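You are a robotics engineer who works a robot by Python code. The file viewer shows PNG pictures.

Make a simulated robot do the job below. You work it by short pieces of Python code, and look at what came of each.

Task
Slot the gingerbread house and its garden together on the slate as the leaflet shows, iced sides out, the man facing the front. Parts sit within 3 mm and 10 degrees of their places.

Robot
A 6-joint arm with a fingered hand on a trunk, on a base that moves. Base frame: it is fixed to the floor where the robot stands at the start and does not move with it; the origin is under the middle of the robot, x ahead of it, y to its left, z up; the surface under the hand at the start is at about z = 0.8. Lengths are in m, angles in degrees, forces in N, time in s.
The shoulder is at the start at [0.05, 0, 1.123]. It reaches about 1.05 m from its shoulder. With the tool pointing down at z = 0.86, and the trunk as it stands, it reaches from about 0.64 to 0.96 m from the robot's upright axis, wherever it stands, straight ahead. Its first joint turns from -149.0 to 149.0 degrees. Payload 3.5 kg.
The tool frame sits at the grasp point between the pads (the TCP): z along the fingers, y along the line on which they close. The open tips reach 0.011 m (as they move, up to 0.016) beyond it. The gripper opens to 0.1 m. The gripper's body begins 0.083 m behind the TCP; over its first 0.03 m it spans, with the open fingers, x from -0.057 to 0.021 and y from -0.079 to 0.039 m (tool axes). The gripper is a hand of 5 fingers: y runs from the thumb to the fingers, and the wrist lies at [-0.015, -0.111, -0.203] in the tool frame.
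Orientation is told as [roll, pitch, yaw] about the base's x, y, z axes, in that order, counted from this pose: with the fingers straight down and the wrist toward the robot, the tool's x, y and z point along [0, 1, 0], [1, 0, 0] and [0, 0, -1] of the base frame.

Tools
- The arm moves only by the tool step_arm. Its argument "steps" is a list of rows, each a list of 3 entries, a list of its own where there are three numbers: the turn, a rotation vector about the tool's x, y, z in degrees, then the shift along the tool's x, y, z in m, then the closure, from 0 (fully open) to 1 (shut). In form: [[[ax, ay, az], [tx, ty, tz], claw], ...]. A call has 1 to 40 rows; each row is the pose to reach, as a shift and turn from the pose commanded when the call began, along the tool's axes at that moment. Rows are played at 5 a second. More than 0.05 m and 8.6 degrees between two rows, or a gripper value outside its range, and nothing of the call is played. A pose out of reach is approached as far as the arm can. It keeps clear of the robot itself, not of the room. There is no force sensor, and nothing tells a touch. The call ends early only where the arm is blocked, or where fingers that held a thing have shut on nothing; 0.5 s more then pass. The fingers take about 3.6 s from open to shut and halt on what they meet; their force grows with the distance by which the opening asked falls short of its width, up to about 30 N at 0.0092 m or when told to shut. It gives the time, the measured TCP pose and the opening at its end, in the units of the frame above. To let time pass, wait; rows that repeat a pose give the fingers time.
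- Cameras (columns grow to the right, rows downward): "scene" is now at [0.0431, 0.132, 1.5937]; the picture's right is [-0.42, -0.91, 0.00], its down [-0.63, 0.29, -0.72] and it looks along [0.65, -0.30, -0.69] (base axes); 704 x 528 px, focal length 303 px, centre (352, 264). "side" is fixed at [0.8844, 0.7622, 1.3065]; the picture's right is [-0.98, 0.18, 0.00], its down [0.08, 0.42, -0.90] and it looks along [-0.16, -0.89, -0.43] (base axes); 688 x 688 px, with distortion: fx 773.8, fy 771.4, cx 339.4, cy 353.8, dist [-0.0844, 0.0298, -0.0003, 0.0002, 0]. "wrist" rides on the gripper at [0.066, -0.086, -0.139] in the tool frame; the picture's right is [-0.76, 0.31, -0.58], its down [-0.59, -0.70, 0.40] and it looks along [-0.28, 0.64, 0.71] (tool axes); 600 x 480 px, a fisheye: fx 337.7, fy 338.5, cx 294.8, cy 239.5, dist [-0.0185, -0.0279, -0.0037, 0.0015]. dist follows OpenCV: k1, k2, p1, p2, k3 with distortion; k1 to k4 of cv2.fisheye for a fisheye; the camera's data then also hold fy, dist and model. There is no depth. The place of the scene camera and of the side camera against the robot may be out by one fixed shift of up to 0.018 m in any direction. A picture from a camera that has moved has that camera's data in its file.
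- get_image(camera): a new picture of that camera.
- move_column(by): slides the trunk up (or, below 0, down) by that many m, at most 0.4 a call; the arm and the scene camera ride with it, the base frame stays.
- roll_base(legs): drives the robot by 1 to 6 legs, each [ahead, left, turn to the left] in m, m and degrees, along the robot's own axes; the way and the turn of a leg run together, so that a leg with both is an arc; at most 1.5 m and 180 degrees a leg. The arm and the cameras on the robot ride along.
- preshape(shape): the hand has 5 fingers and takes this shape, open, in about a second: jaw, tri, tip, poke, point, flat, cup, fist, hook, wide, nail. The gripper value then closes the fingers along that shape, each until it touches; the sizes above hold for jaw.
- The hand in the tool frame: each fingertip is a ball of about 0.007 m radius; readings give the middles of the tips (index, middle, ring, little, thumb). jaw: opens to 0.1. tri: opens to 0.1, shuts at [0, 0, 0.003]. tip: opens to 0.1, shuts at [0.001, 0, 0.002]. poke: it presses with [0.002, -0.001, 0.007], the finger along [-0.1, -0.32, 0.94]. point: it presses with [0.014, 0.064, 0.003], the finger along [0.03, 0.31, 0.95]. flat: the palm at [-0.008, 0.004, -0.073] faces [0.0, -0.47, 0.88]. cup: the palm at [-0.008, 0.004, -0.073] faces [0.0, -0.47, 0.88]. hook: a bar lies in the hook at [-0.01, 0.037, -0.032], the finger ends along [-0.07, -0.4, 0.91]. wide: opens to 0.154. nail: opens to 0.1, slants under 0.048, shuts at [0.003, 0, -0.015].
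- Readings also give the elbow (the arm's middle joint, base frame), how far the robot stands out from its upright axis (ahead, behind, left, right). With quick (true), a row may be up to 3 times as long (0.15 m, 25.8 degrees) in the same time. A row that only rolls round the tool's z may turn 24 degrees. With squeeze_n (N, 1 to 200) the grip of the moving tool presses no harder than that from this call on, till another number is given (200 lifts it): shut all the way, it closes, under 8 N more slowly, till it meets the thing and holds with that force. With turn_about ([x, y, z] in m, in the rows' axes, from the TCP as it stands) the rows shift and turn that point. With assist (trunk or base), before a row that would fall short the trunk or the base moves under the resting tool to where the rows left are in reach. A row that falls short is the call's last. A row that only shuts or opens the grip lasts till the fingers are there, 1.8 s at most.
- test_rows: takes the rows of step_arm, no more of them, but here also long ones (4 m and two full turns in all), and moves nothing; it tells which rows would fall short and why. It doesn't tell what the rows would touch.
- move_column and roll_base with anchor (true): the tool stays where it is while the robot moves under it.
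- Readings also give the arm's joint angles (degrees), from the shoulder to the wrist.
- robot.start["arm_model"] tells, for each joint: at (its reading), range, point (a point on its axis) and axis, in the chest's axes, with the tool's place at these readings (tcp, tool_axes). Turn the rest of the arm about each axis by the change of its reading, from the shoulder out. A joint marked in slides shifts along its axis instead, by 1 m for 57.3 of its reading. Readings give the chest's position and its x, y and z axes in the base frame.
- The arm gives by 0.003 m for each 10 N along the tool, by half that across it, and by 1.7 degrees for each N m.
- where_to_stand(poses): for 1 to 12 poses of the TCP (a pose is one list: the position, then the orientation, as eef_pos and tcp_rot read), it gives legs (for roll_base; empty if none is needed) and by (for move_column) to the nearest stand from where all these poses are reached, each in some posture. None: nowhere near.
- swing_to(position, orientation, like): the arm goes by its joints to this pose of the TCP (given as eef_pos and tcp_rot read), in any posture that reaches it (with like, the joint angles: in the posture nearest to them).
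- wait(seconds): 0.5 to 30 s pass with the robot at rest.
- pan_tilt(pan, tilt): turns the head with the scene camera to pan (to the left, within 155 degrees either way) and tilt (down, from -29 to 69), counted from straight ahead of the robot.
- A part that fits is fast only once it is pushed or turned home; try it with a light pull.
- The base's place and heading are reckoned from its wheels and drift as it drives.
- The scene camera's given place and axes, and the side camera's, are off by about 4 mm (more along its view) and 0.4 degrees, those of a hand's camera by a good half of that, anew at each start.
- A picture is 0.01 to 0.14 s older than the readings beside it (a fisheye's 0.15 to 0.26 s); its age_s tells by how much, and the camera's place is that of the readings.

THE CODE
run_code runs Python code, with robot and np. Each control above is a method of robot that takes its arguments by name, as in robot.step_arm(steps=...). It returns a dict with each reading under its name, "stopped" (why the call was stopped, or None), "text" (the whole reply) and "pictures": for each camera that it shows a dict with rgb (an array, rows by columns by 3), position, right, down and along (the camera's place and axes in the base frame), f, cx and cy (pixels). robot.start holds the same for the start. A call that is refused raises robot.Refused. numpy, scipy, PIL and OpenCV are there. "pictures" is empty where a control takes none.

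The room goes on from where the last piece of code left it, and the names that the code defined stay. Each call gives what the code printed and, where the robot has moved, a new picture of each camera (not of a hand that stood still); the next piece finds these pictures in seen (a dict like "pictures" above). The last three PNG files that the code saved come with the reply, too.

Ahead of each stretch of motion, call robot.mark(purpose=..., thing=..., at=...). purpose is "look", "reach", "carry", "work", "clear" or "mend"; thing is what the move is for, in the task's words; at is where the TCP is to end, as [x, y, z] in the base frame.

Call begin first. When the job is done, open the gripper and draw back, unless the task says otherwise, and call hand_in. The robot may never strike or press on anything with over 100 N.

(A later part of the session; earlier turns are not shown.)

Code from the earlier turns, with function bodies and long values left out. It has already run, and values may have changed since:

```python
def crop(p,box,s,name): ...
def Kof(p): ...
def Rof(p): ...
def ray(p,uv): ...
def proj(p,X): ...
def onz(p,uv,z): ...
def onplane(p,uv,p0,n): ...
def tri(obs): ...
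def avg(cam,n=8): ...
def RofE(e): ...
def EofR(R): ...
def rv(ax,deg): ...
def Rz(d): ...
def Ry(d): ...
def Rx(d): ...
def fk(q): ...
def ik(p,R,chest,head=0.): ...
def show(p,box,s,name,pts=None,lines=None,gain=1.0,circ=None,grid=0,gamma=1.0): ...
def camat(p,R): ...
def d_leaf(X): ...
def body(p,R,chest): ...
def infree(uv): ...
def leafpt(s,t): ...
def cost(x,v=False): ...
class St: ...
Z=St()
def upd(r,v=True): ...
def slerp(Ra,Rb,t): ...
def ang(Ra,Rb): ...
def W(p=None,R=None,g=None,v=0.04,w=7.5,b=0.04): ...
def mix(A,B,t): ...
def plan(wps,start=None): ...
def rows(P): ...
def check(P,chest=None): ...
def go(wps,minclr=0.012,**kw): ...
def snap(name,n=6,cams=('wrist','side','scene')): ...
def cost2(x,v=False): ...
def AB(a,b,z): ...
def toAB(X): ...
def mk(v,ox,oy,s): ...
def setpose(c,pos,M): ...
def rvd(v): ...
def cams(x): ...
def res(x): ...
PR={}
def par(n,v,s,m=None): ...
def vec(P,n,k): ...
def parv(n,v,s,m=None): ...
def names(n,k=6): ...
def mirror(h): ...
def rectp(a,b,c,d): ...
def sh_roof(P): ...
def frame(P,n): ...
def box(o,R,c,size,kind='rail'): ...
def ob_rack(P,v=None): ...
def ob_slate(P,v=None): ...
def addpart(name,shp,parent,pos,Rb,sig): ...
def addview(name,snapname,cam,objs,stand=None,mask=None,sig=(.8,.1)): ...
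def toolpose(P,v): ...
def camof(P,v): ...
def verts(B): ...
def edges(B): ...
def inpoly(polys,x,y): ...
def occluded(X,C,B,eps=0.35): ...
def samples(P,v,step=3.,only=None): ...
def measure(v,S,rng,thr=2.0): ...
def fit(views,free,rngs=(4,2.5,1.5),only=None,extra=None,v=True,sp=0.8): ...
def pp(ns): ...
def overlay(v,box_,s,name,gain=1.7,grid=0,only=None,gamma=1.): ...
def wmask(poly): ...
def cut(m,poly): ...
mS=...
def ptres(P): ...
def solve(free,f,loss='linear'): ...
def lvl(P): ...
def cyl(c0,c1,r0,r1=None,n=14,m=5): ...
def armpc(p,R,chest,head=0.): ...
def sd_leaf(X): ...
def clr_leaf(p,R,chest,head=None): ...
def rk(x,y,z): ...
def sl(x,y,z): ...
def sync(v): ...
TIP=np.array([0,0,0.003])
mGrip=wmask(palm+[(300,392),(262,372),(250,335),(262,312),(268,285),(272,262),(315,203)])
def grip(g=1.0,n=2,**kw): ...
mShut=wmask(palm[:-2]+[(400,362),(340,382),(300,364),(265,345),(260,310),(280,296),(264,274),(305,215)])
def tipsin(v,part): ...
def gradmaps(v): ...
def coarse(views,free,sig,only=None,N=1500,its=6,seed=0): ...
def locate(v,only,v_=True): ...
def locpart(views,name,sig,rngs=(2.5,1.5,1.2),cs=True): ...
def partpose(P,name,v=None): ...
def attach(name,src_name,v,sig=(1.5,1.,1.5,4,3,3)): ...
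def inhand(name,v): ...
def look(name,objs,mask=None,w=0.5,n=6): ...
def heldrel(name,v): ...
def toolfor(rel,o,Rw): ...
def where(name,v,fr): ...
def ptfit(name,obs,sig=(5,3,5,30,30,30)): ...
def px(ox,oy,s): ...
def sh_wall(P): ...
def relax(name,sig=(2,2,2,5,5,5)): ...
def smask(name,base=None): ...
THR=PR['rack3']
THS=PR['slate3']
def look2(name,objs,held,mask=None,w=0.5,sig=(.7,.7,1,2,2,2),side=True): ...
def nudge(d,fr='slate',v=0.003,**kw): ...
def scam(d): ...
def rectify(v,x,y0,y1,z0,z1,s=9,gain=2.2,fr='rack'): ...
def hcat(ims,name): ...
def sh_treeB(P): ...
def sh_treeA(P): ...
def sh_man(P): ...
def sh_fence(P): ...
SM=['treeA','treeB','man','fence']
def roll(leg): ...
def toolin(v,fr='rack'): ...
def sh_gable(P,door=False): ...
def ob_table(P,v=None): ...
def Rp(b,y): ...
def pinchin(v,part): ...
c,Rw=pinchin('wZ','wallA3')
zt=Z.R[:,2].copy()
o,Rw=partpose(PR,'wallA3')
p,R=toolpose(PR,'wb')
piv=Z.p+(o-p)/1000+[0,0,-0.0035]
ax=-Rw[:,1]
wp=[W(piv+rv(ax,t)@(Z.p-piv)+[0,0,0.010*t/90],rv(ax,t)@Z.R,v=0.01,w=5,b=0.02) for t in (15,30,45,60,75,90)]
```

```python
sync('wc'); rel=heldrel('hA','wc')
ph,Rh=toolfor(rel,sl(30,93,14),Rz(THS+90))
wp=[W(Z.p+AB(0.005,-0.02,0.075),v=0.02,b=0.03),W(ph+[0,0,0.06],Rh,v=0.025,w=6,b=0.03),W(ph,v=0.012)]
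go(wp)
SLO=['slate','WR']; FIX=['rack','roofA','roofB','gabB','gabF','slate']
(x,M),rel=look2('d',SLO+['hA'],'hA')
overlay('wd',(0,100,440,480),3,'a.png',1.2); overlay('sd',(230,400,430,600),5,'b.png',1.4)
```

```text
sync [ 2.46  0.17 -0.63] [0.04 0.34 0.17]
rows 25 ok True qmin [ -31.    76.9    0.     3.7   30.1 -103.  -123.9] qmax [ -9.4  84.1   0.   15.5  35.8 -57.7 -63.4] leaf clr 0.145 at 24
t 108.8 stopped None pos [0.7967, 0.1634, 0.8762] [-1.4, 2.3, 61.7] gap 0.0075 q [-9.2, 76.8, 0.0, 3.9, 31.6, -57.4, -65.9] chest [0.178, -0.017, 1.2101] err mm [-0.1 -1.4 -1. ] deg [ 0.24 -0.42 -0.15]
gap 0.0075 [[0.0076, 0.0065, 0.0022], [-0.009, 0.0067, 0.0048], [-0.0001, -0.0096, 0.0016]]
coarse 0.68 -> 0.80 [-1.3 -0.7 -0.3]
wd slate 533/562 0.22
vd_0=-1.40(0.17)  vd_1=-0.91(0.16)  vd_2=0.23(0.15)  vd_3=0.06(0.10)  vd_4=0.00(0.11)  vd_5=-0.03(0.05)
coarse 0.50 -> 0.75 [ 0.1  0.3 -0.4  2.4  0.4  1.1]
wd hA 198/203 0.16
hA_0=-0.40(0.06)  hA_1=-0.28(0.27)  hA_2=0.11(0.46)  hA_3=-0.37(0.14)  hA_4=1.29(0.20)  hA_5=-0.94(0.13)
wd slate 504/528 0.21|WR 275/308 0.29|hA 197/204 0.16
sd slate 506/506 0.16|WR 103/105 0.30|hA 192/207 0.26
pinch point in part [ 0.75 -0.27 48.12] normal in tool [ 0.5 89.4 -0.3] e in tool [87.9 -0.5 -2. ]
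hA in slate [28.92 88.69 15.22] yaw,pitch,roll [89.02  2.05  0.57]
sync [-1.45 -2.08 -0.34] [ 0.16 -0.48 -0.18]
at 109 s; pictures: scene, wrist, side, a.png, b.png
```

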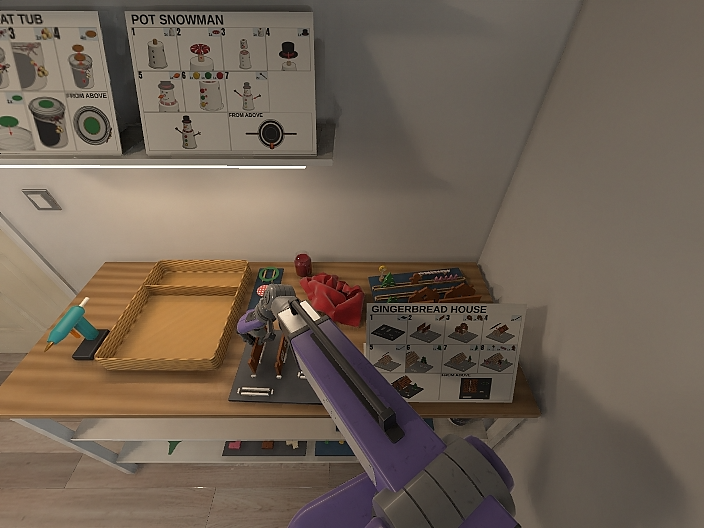

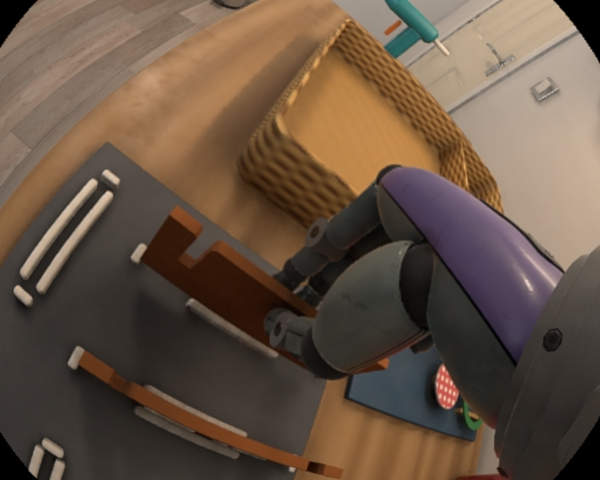

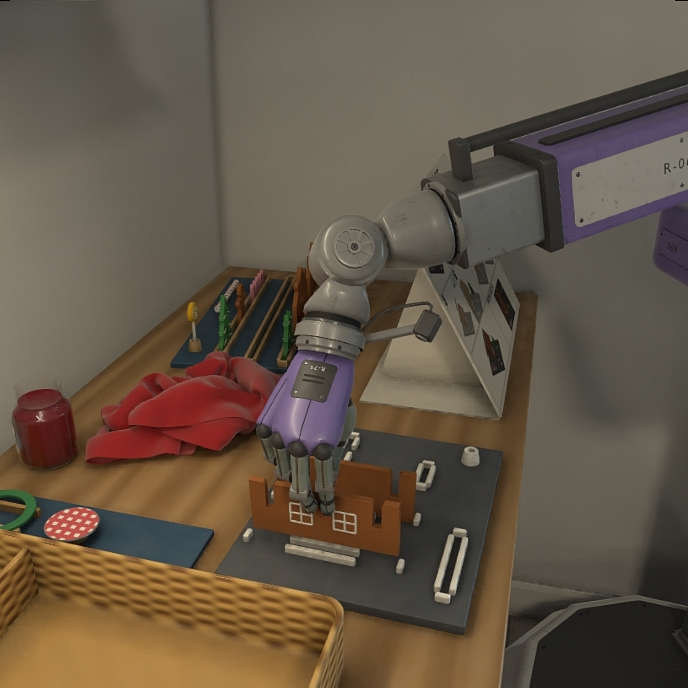

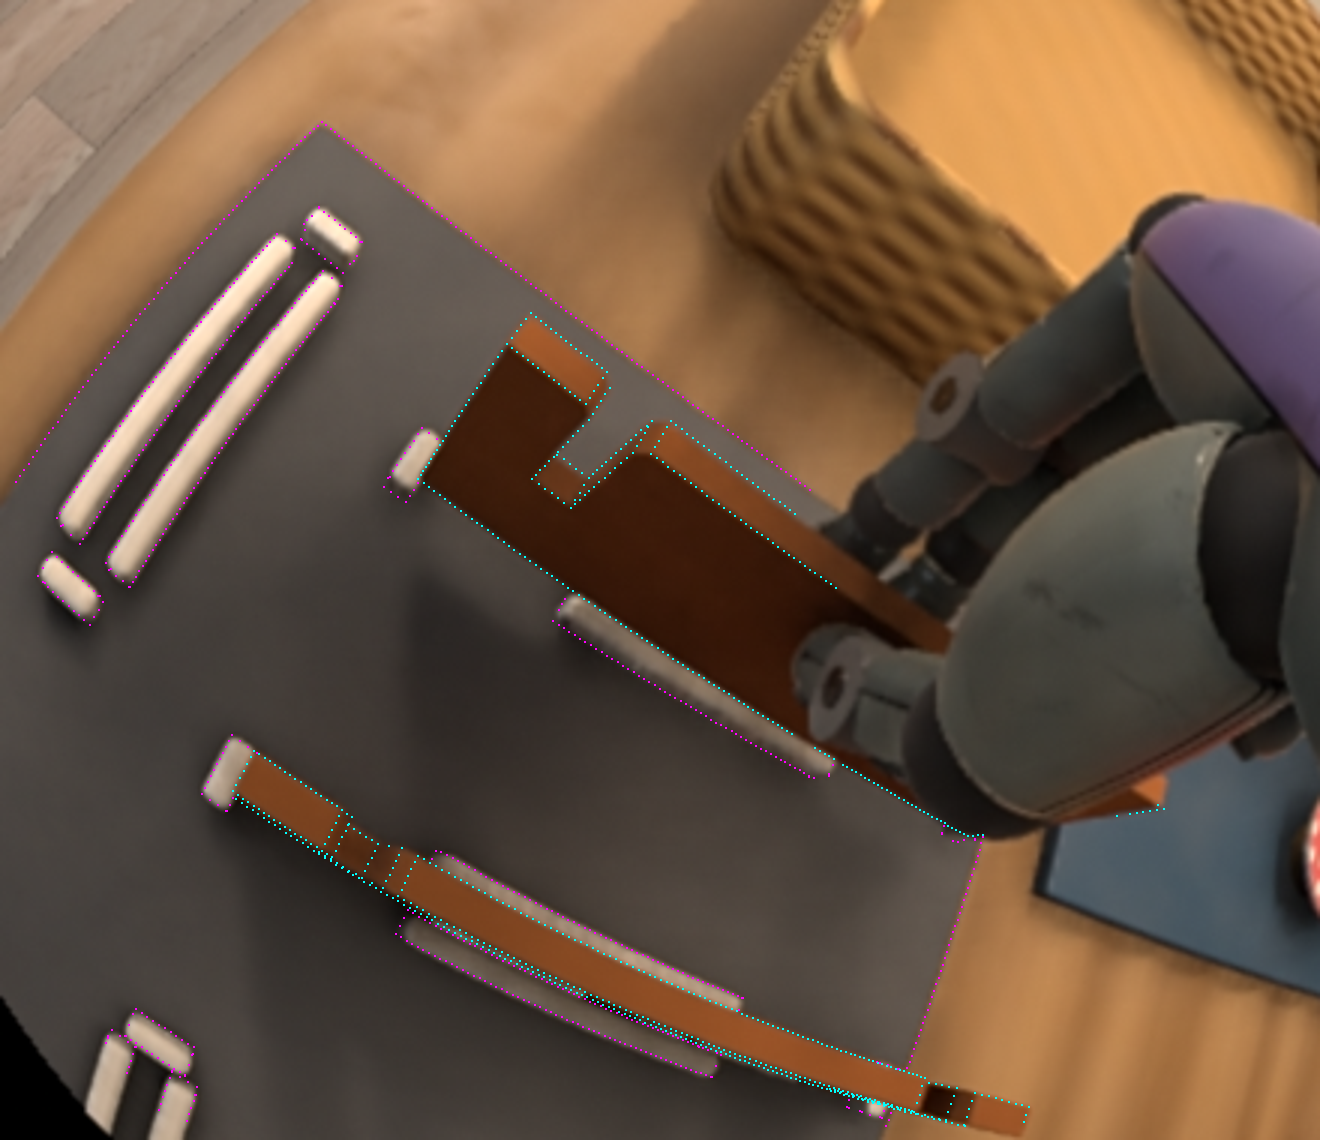

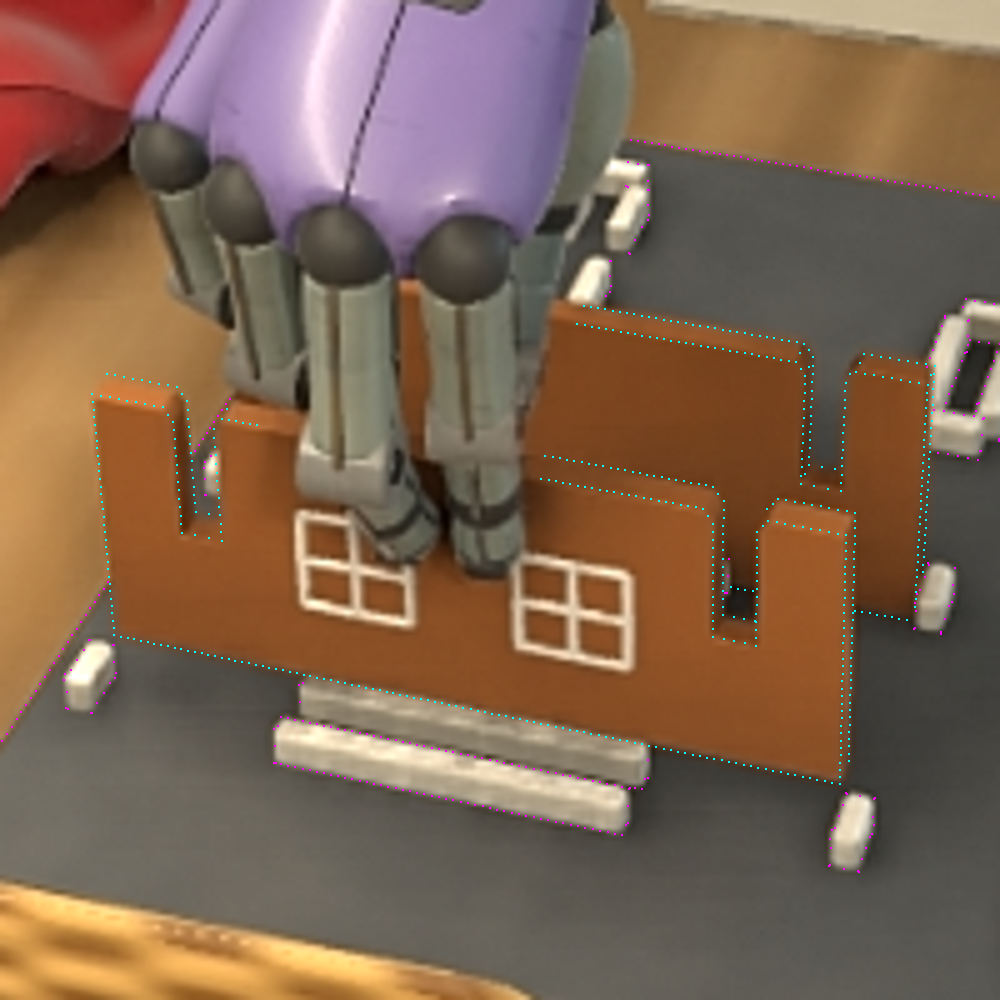

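```python
go([W(*toolfor(rel,sl(29.8,93,10.8),Rz(THS+90)),v=0.004)])
(x,M),rel=look2('e',SLO+['hA'],'hA')
```

```text
rows 3 ok True qmin [ -9.2  75.9   0.    4.   32.  -56.9 -69. ] qmax [ -8.9  76.6   0.    4.   34.2 -55.9 -66.4] leaf clr 0.138 at 2
t 110.4 stopped None pos [0.7973, 0.165, 0.8709] [-2.0, 0.4, 62.7] gap 0.0063 q [-8.9, 75.9, 0.0, 3.9, 34.2, -56.0, -69.1] chest [0.178, -0.017, 1.2101] err mm [ 0.5  0.2 -1.6] deg [-0.08  0.09  0.05]
gap 0.0059 [[0.0076, 0.0065, 0.0022], [-0.0077, 0.0069, 0.0048], [-0.0001, -0.011, 0.0024]]
coarse 0.79 -> 0.81 [-0.6 -0.1  0.3]
we slate 553/563 0.19
ve_0=-0.60(0.16)  ve_1=-0.24(0.14)  ve_2=0.46(0.15)  ve_3=0.07(0.09)  ve_4=0.01(0.11)  ve_5=-0.06(0.06)
coarse 0.43 -> 0.71 [-0.  -0.3  0.5 -3.1 -0.3  0. ]
we hA 169/176 0.18
hA_0=-0.36(0.07)  hA_1=-0.32(0.31)  hA_2=0.90(0.56)  hA_3=-3.60(0.15)  hA_4=0.88(0.29)  hA_5=-0.87(0.17)
we slate 553/563 0.21|WR 253/279 0.25|hA 170/177 0.21
se slate 469/469 0.16|WR 103/105 0.31|hA 203/215 0.28
pinch point in part [ 0.78 -0.28 48.99] normal in tool [ 0.5 86.4 -3.6] e in tool [88.  -0.6 -1.9]
hA in slate [29.71 96.11  9.58] yaw,pitch,roll [90.19 -3.25 -0.21]
sync [-0.07  0.44 -0.39] [-0.04 -0.06  0.04]
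at 111 s; pictures: scene, wrist, side
```

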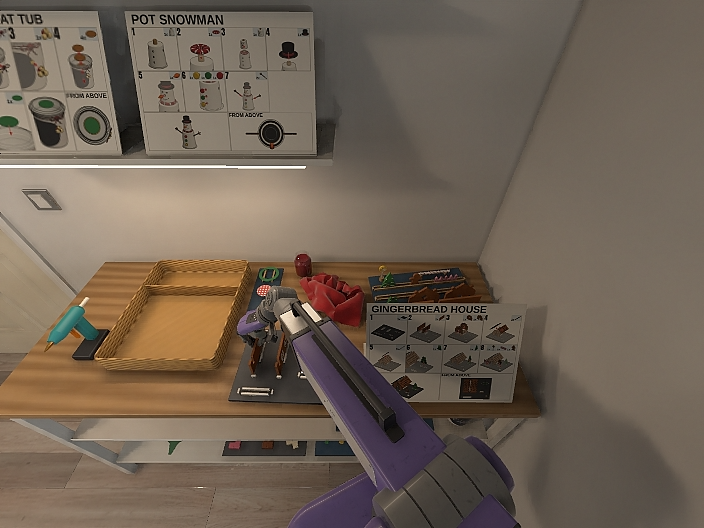

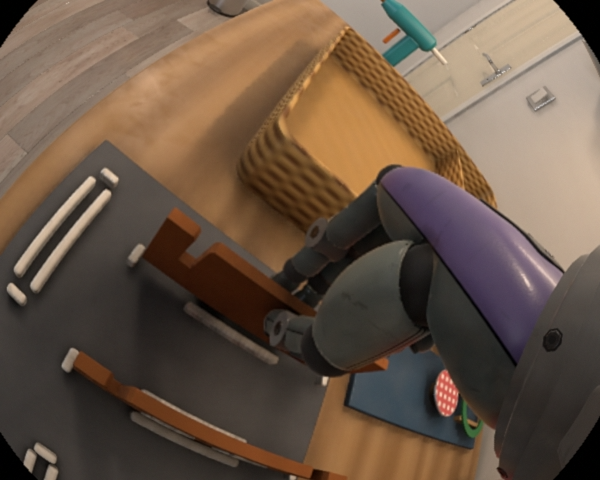

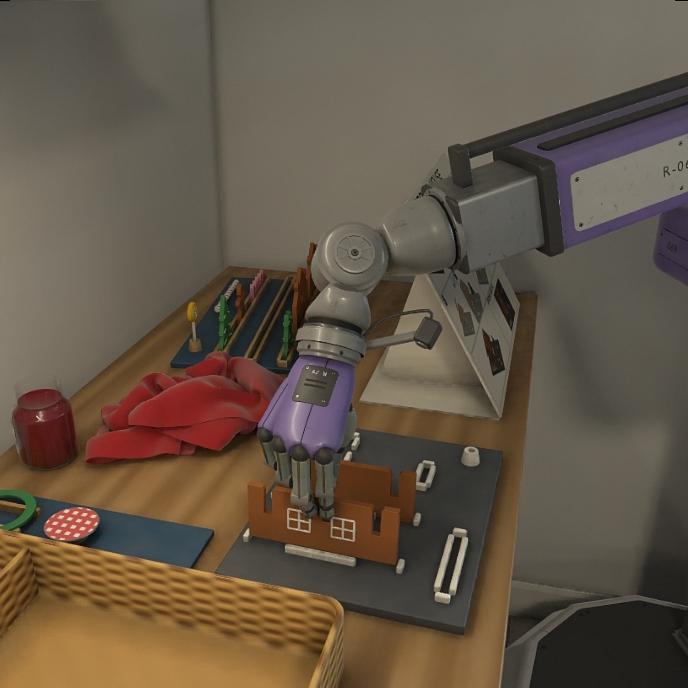

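```python
go([W(*toolfor(rel,sl(29.8,93,9.6),Rz(THS+90)@Ry(-1)),v=0.004)])
(x,M),rel=look2('f',SLO+['hA'],'hA')
def settle(tag,objs,held,tgt,tol=0.75,mask=None,n=3,yaw=None):
    global x,M,rel
    for i in range(n):
        if max(abs(x[0]-tgt[0]),abs(x[1]-tgt[1]))<tol: return True
        nudge([tgt[0]-x[0],tgt[1]-x[1],-0.3]); (x,M),rel=look2(tag+str(i),objs,held,mask)
    return max(abs(x[0]-tgt[0]),abs(x[1]-tgt[1]))<tol
if max(abs(x[0]-29.9),abs(x[1]-93))<0.8:
    o_=frame(PR,'slate')[1]
    go([W(Z.p+o_@np.array([29.9-x[0],93-x[1],-1.5])/1000,v=0.002,b=0.001),W(Z.p+o_@np.array([29.9-x[0],93-x[1],-x[2]])/1000,v=0.003)])
    (x,M),rel=look2('g',SLO+['hA'],'hA',w=0); overlay('sg',(230,400,430,600),5,'b.png',1.4)
```

```text
rows 1 ok True qmin [ -9.5  76.4   0.    4.1  31.3 -56.9 -66.6] qmax [ -9.5  76.4   0.    4.1  31.3 -56.9 -66.6] leaf clr 0.143 at 0
t 111.4 stopped None pos [0.7976, 0.1642, 0.8732] [-1.7, 2.4, 62.6] gap 0.0059 q [-9.4, 76.5, 0.0, 4.1, 31.7, -57.4, -66.8] chest [0.178, -0.0169, 1.2101] err mm [1.1 0.  1. ] deg [0.24 0.14 0.07]
gap 0.0059 [[0.0076, 0.0065, 0.0022], [-0.0077, 0.0069, 0.0048], [-0.0001, -0.011, 0.0024]]
coarse 0.76 -> 0.80 [-0.9  0.3 -0.4]
wf slate 552/573 0.20
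vf_0=-1.03(0.16)  vf_1=0.14(0.15)  vf_2=-0.11(0.15)  vf_3=0.07(0.09)  vf_4=0.02(0.11)  vf_5=0.01(0.05)
coarse 0.70 -> 0.70 [-0.   0.   0.  -0.2  0.1 -0. ]
wf hA 172/175 0.19
hA_0=-0.37(0.07)  hA_1=-0.34(0.30)  hA_2=0.82(0.55)  hA_3=-3.86(0.16)  hA_4=0.89(0.28)  hA_5=-0.90(0.17)
wf slate 551/574 0.21|WR 282/295 0.22|hA 172/175 0.21
sf slate 496/496 0.16|WR 104/106 0.31|hA 182/210 0.31
pinch point in part [ 0.68 -0.26 49.16] normal in tool [ 0.5 86.1 -3.9] e in tool [88.  -0.6 -1.9]
hA in slate [29.29 93.97 10.38] yaw,pitch,roll [90.13 -1.34  0.25]
sync [-0.    0.65  0.95] [0.17 0.24 0.13]
at 112 s; pictures: scene, wrist, side
```

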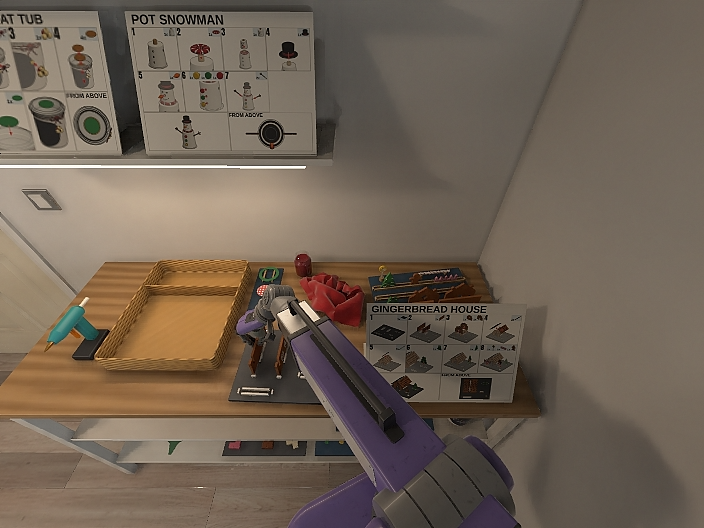

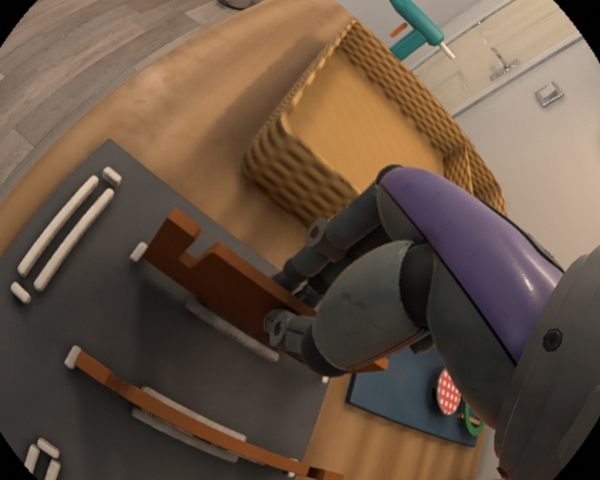

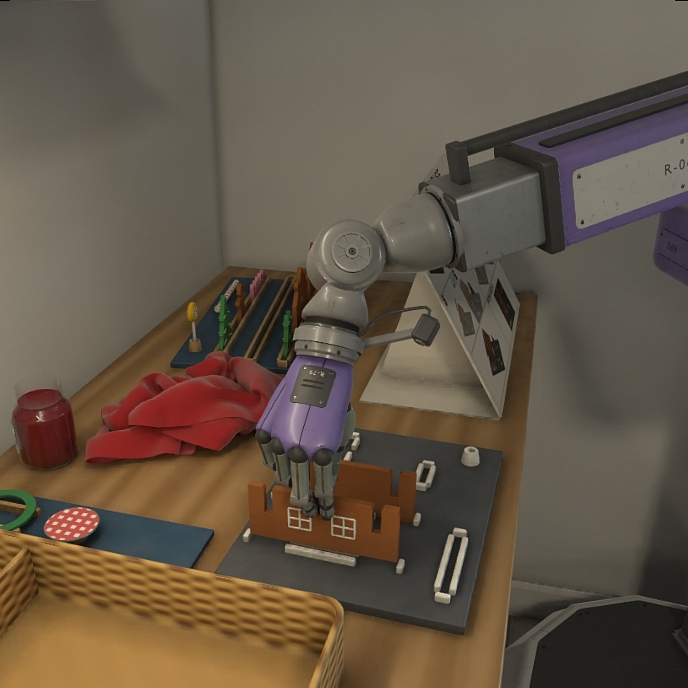

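```python
def down(d,dz,first=1.5,v=0.003,**kw):
    o_=frame(PR,'slate')[1]
    return go([W(Z.p+o_@np.array([d[0],d[1],-first])/1000,v=0.002,b=0.001),W(Z.p+o_@np.array([d[0],d[1],-dz])/1000,v=v)],**kw)
down([0.5,-0.8],5.5)
(x,M),rel=look2('g',SLO+['hA'],'hA',w=0)
if x[2]<6.2 and abs(x[1]-93)<1.2:
    nudge([0,0,-x[2]+0.2]); (x,M),rel=look2('h',SLO+['hA'],'hA',w=0); overlay('sh',(230,400,430,600),5,'b.png',1.4)
```

```text
rows 5 ok True qmin [ -9.5  75.9   0.    4.2  31.5 -57.3 -67. ] qmax [ -9.4  76.5   0.    4.3  31.7 -56.9 -66.6] leaf clr 0.142 at 4
t 113.2 stopped None pos [0.798, 0.1632, 0.8665] [-1.7, 2.4, 62.6] gap 0.0057 q [-9.3, 75.9, 0.0, 4.2, 32.0, -57.0, -67.4] chest [0.1781, -0.0171, 1.2101] err mm [ 1.4 -0.7 -1.2] deg [ 0.07 -0.09 -0.06]
gap 0.0057 [[0.0076, 0.0065, 0.0022], [-0.0077, 0.0069, 0.0048], [-0.0009, -0.0114, 0.0027]]
coarse 0.62 -> 0.79 [-2.3  0.1  1.1]
wg slate 553/567 0.19
vg_0=-2.34(0.15)  vg_1=0.04(0.13)  vg_2=1.18(0.14)  vg_3=0.07(0.09)  vg_4=0.03(0.11)  vg_5=0.02(0.05)
coarse 0.68 -> 0.71 [-0.1 -0.1  0.  -0.6  0.8  0.1]
wg hA 150/153 0.22
hA_0=-0.55(0.08)  hA_1=-0.34(0.31)  hA_2=0.86(0.61)  hA_3=-4.55(0.21)  hA_4=1.86(0.30)  hA_5=-0.84(0.20)
wg slate 552/566 0.19|WR 268/303 0.32|hA 169/174 0.23
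sg slate 490/490 0.15|WR 103/105 0.31|hA 171/187 0.37
pinch point in part [ 0.49 -0.   49.47] normal in tool [ 0.6 85.4 -4.6] e in tool [86.6 -0.9 -3.3]
hA in slate [28.93 93.22  4.84] yaw,pitch,roll [90.3  -2.12  1.71]
sync [-0.24 -0.8   0.23] [ 0.07 -0.03 -0.01]
rows 3 ok True qmin [ -9.3  75.5   0.    4.2  31.9 -56.8 -67.4] qmax [ -9.3  75.8   0.    4.3  32.  -56.5 -67.2] leaf clr 0.14 at 2
t 113.9 stopped None pos [0.7974, 0.1624, 0.8655] [-1.7, 2.4, 62.6] gap 0.007 q [-9.3, 75.7, 0.0, 4.2, 32.1, -56.7, -67.5] chest [0.1778, -0.0172, 1.2102] err mm [ 1.1 -0.7  2.3] deg [ 0.   -0.06 -0.06]
gap 0.007 [[0.0076, 0.0065, 0.0022], [-0.0088, 0.0069, 0.0028], [-0.0009, -0.0114, 0.0027]]
coarse 0.77 -> 0.80 [-1.   0.1  0.3]
wh slate 561/565 0.20
vh_0=-1.02(0.15)  vh_1=0.14(0.13)  vh_2=0.38(0.14)  vh_3=0.06(0.09)  vh_4=-0.00(0.11)  vh_5=0.02(0.05)
coarse 0.68 -> 0.71 [-0.3  0.1 -0.2  0.   0.7 -0.2]
wh hA 170/172 0.28
hA_0=-0.90(0.07)  hA_1=-0.36(0.35)  hA_2=0.23(0.65)  hA_3=-4.54(0.20)  hA_4=3.44(0.20)  hA_5=-1.48(0.16)
wh slate 554/560 0.20|WR 266/297 0.30|hA 168/170 0.32
sh slate 490/490 0.15|WR 99/102 0.33|hA 165/186 0.20
pinch point in part [ 0.81  0.23 48.14] normal in tool [ 0.9 85.4 -4.5] e in tool [85.6 -1.2 -4.2]
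hA in slate [28.87 93.16  4.02] yaw,pitch,roll [90.56 -2.07  2.54]
sync [0.48 0.15 2.49] [-0.01 -0.05 -0.01]
at 114 s; pictures: scene, wrist, side, b.png
```

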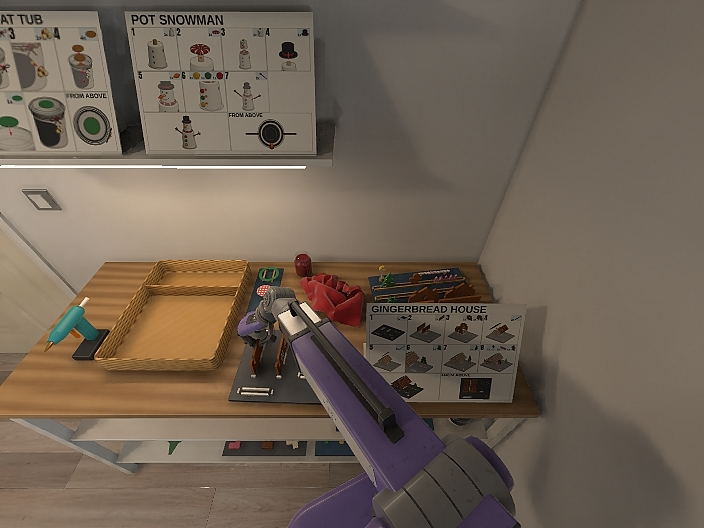

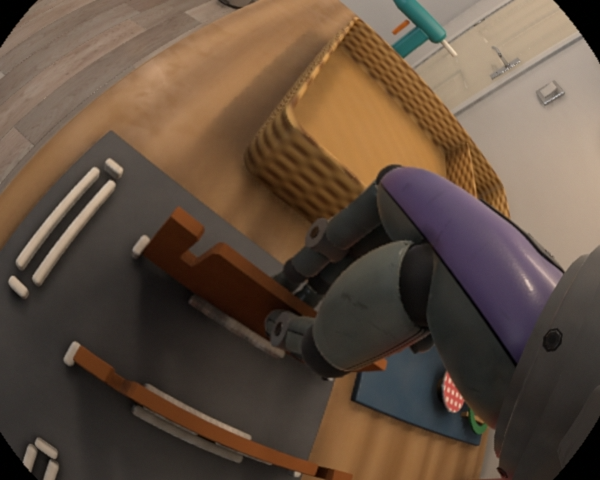

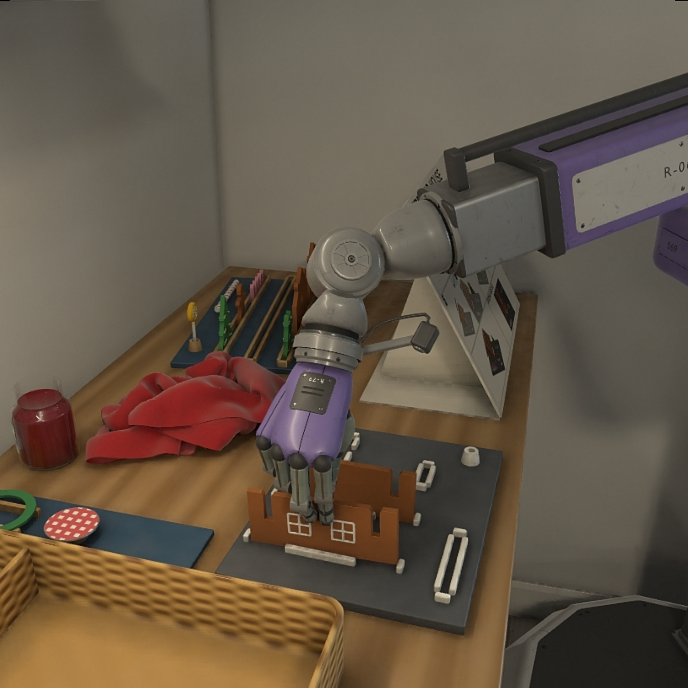

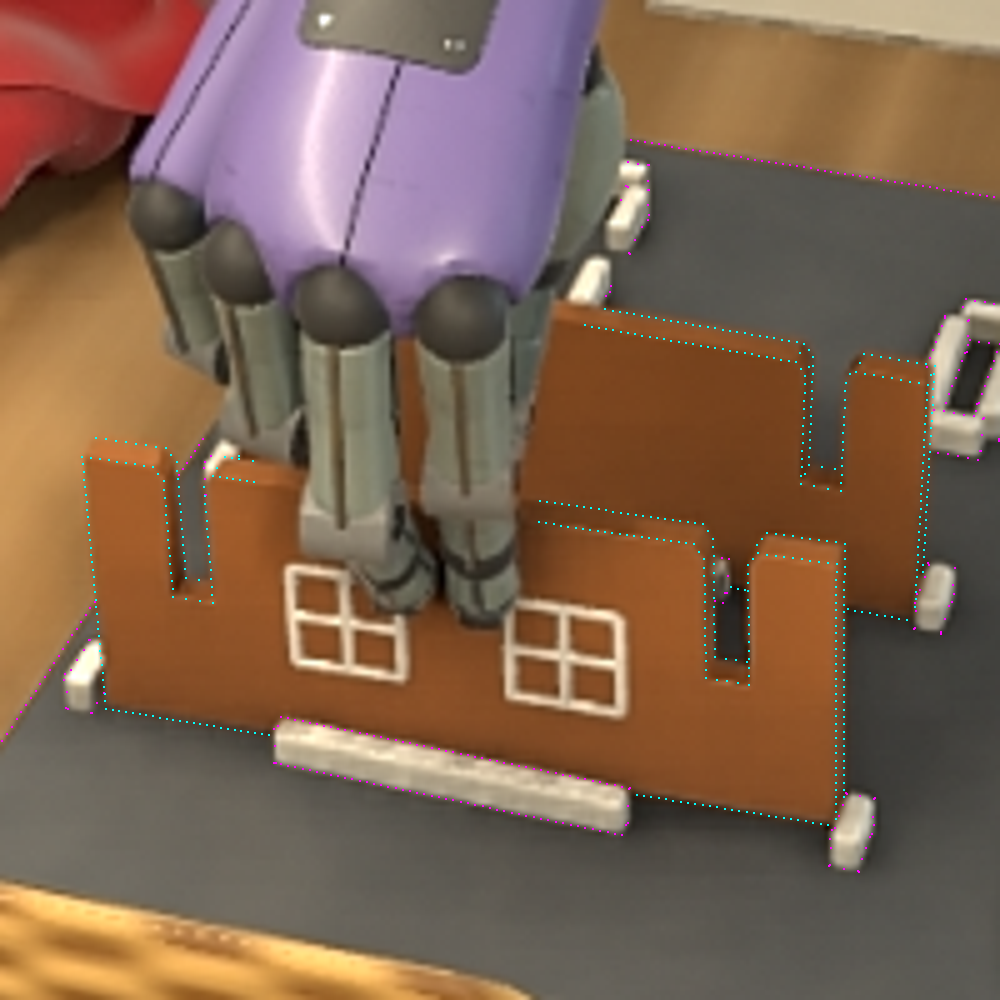

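```python
Z.p=Z.p-[0,0,0.0022]   # the arm was deflected when last measured
p1,R1=toolfor(rel,sl(30.5,93.1,4.3),Rz(THS+90.3)@Ry(-1)@Rx(2.3))
p2,R2=toolfor(rel,sl(30.4,93.1,1.5),Rz(THS+90.3)@Ry(-1)@Rx(0.8))
go([W(p1,R1,v=0.002,b=0.0005),W(p2,R2,v=0.002,w=1)])
(x,M),rel=look2('i',SLO+['hA'],'hA',w=0.5); overlay('si',(230,400,430,600),5,'b.png',1.4)
```

```text
rows 6 ok True qmin [-10.2  75.6   0.    4.2  29.7 -56.6 -67.3] qmax [ -9.4  76.    0.    4.4  31.8 -55.1 -66. ] leaf clr 0.14 at 0
t 115.6 stopped None pos [0.7996, 0.1635, 0.8628] [-3.3, 3.6, 62.0] gap 0.0025 q [-10.1, 75.6, 0.0, 4.1, 29.8, -55.4, -66.1] chest [0.1778, -0.017, 1.2101] err mm [ 2.4 -0.5 -0.4] deg [-0.07  0.21 -0.26]
gap 0.0023 [[0.0076, 0.0065, 0.0022], [-0.0088, 0.0069, 0.0028], [-0.0009, -0.0114, 0.0027]]
coarse 0.64 -> 0.80 [-2.   0.6  0.3]
wi slate 538/544 0.20
vi_0=-2.06(0.14)  vi_1=0.41(0.14)  vi_2=0.36(0.15)  vi_3=0.10(0.09)  vi_4=0.03(0.10)  vi_5=-0.00(0.05)
coarse 0.66 -> 0.72 [ 0.4 -0.2  0.4  0.1 -0.6 -0.1]
wi hA 148/156 0.22
hA_0=-0.68(0.08)  hA_1=-0.54(0.30)  hA_2=0.44(0.55)  hA_3=-4.23(0.20)  hA_4=1.96(0.29)  hA_5=-1.18(0.20)
wi slate 510/517 0.22|WR 201/208 0.19|hA 137/160 0.29
si slate 494/494 0.16|WR 97/101 0.34|hA 176/183 0.24
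pinch point in part [ 1.11 -0.03 48.65] normal in tool [ 0.9 86.7 -3.1] e in tool [86.6 -1.1 -3.2]
hA in slate [30.34 91.66  0.65] yaw,pitch,roll [90.11  0.46 -0.03]
sync [-0.4   0.31 -0.34] [ 0.01  0.21 -0.14]
at 116 s; pictures: scene, wrist, side, b.png
```

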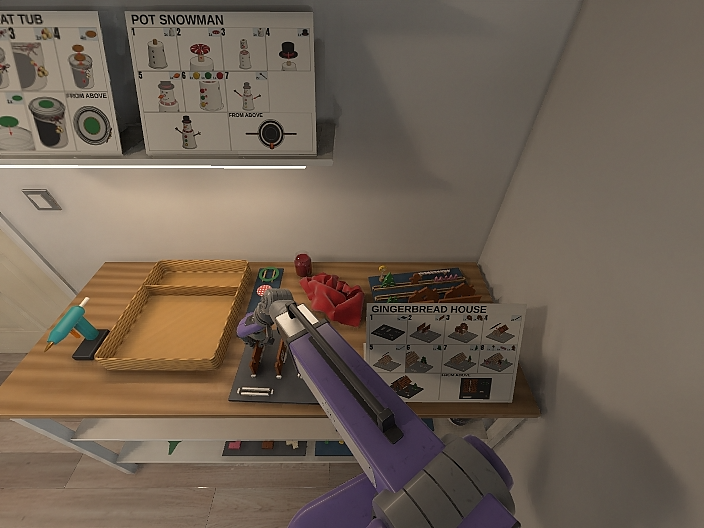

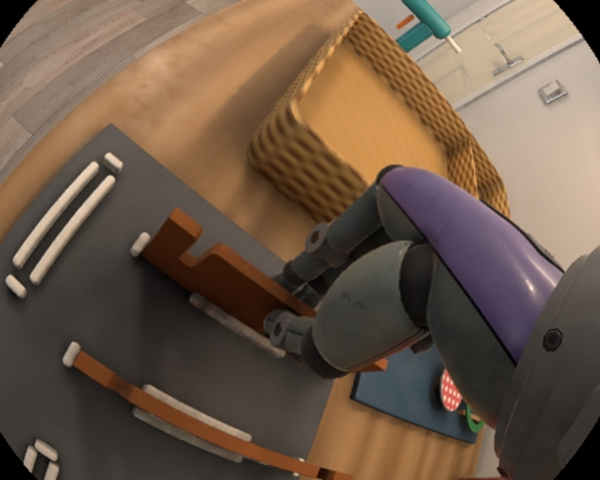

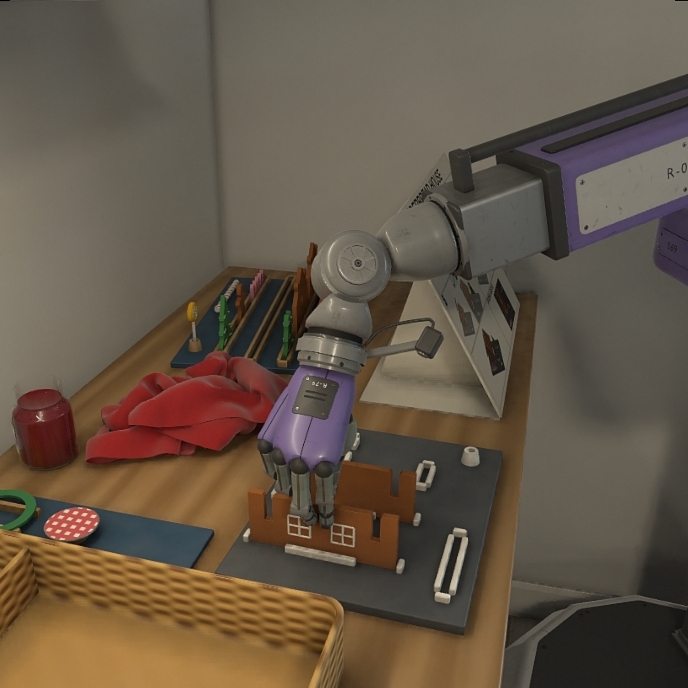

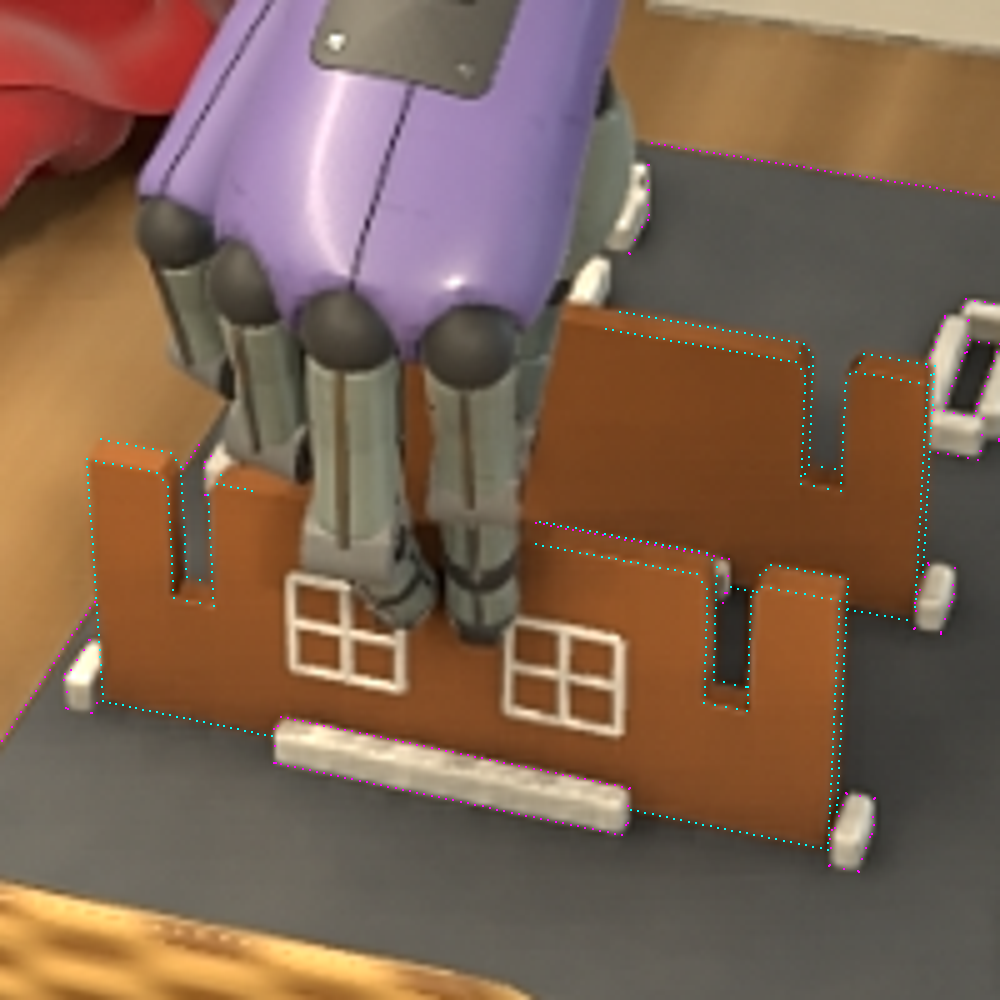

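```python
robot.mark(purpose='clear',thing='side wall',at=(Z.p+[0,0,0.05]).tolist())
r=grip(0.77,1)
addpart('WL','wall','slate',(30.3,92.3,0),Rz(90),[1,1,.05,3,.05,1]); SLO=['slate','WR','WL']
snap('j',6); addview('wj','j','wrist',SLO,None,mGrip); locate('wj',FIX); locpart(['wj'],'WL',[.5,.5,0,1,0,.5])
Rg=RofE([0,3,THR]); pg=rk(PR['gabB_0'],PR['gabB_1'],77)-Rg@TIP
robot.mark(purpose='reach',thing='back gable',at=pg.tolist())
wp=[W(Z.p+[0,0,0.075],v=0.02,b=0.035),W(AB(0.85,0.22,0.975),RofE([0,3,15]),b=0.12),W(pg+[0,0,0.075],Rg,b=0.03),W(pg,v=0.012)]
go(wp,minclr=0.008)
RK4=['rack','roofA','roofB','gabB','gabF']+SM
look('k',RK4,mGrip,w=0); print(pinchin('wk','gabB')[0])
addview('sk','k','side',SLO,None,mS); addview('ck','k','scene',SLO)
fit(['sk','wj'],names('WR_')+names('WL_'),rngs=(1.5,1.2),only=['WR','WL']); pp(names('WR_')); pp(names('WL_'))
overlay('wk',(60,120,460,480),3,'a.png',1.9)
```

```text
t 117.8 stopped None pos [0.7983, 0.1633, 0.8616] [-3.3, 3.6, 62.0] gap 0.0201 q [-10.2, 75.6, 0.0, 4.1, 29.8, -55.3, -66.1] chest [0.1779, -0.017, 1.2101] err mm [ 1.5 -1.  -1.3] deg [-0.08  0.   -0.12]
[[0.0079, 0.0181, 0.004], [-0.0087, 0.0182, 0.0035], [-0.0217, -0.0163, -0.0412], [-0.0336, -0.0153, -0.0507], [0.001, -0.0199, 0.0031]]
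coarse 0.78 -> 0.82 [-1.   0.3 -0.1]
wj slate 508/517 0.21
vj_0=-1.10(0.14)  vj_1=0.12(0.14)  vj_2=0.22(0.16)  vj_3=0.09(0.09)  vj_4=0.02(0.11)  vj_5=0.03(0.05)
coarse 0.68 -> 0.71 [ 0.1  0.3  0.  -0.3]
wj WL 158/168 0.22
WL_0=30.52(0.07)  WL_1=92.72(0.25)  WL_2=-0.00(0.05)  WL_3=0.18(0.15)  WL_4=-0.01(0.05)  WL_5=-0.31(0.22)
rows 27 ok True qmin [-10.2  76.    0.    2.9  17.5 -61.6 -65.7] qmax [ 42.7  86.9   0.    5.6  29.5 -49.1 -32.5] leaf clr 0.014 at 26
t 124.3 stopped None pos [0.7429, -0.4173, 0.89] [-0.3, 3.1, -16.5] gap 0.0201 q [42.6, 78.8, 0.0, 5.5, 18.9, -49.1, -35.1] chest [0.1779, -0.0183, 1.2096] err mm [-0.3  0.   1.4] deg [-0.26  0.18  0.15]
gap 0.0201 [[0.0084, 0.0184, 0.0047], [-0.0087, 0.0182, 0.0035], [0.0, -0.0189, 0.003]]
coarse 0.59 -> 0.65 [-0.4 -0.  -1. ]
wk rack 629/639 0.19|roofA 236/255 0.22|roofB 197/205 0.16|gabB 124/147 0.39|gabF 108/130 0.31
vk_0=-0.82(0.04)  vk_1=0.32(0.09)  vk_2=-0.62(0.11)  vk_3=-0.07(0.04)  vk_4=-0.17(0.03)  vk_5=-0.04(0.02)
[-1.6757  0.8047 76.913 ]
sk WR 187/188 0.22|WL 207/222 0.30
wj WR 201/207 0.16|WL 157/168 0.24
WR_0=29.74(0.08)  WR_1=17.48(0.28)  WR_2=0.03(0.05)  WR_3=0.10(0.27)  WR_4=0.01(0.05)  WR_5=-0.15(0.05)
WL_0=30.48(0.07)  WL_1=92.44(0.16)  WL_2=0.04(0.05)  WL_3=0.20(0.15)  WL_4=0.01(0.05)  WL_5=-0.53(0.10)
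at 124 s; pictures: scene, wrist, side, a.png
```

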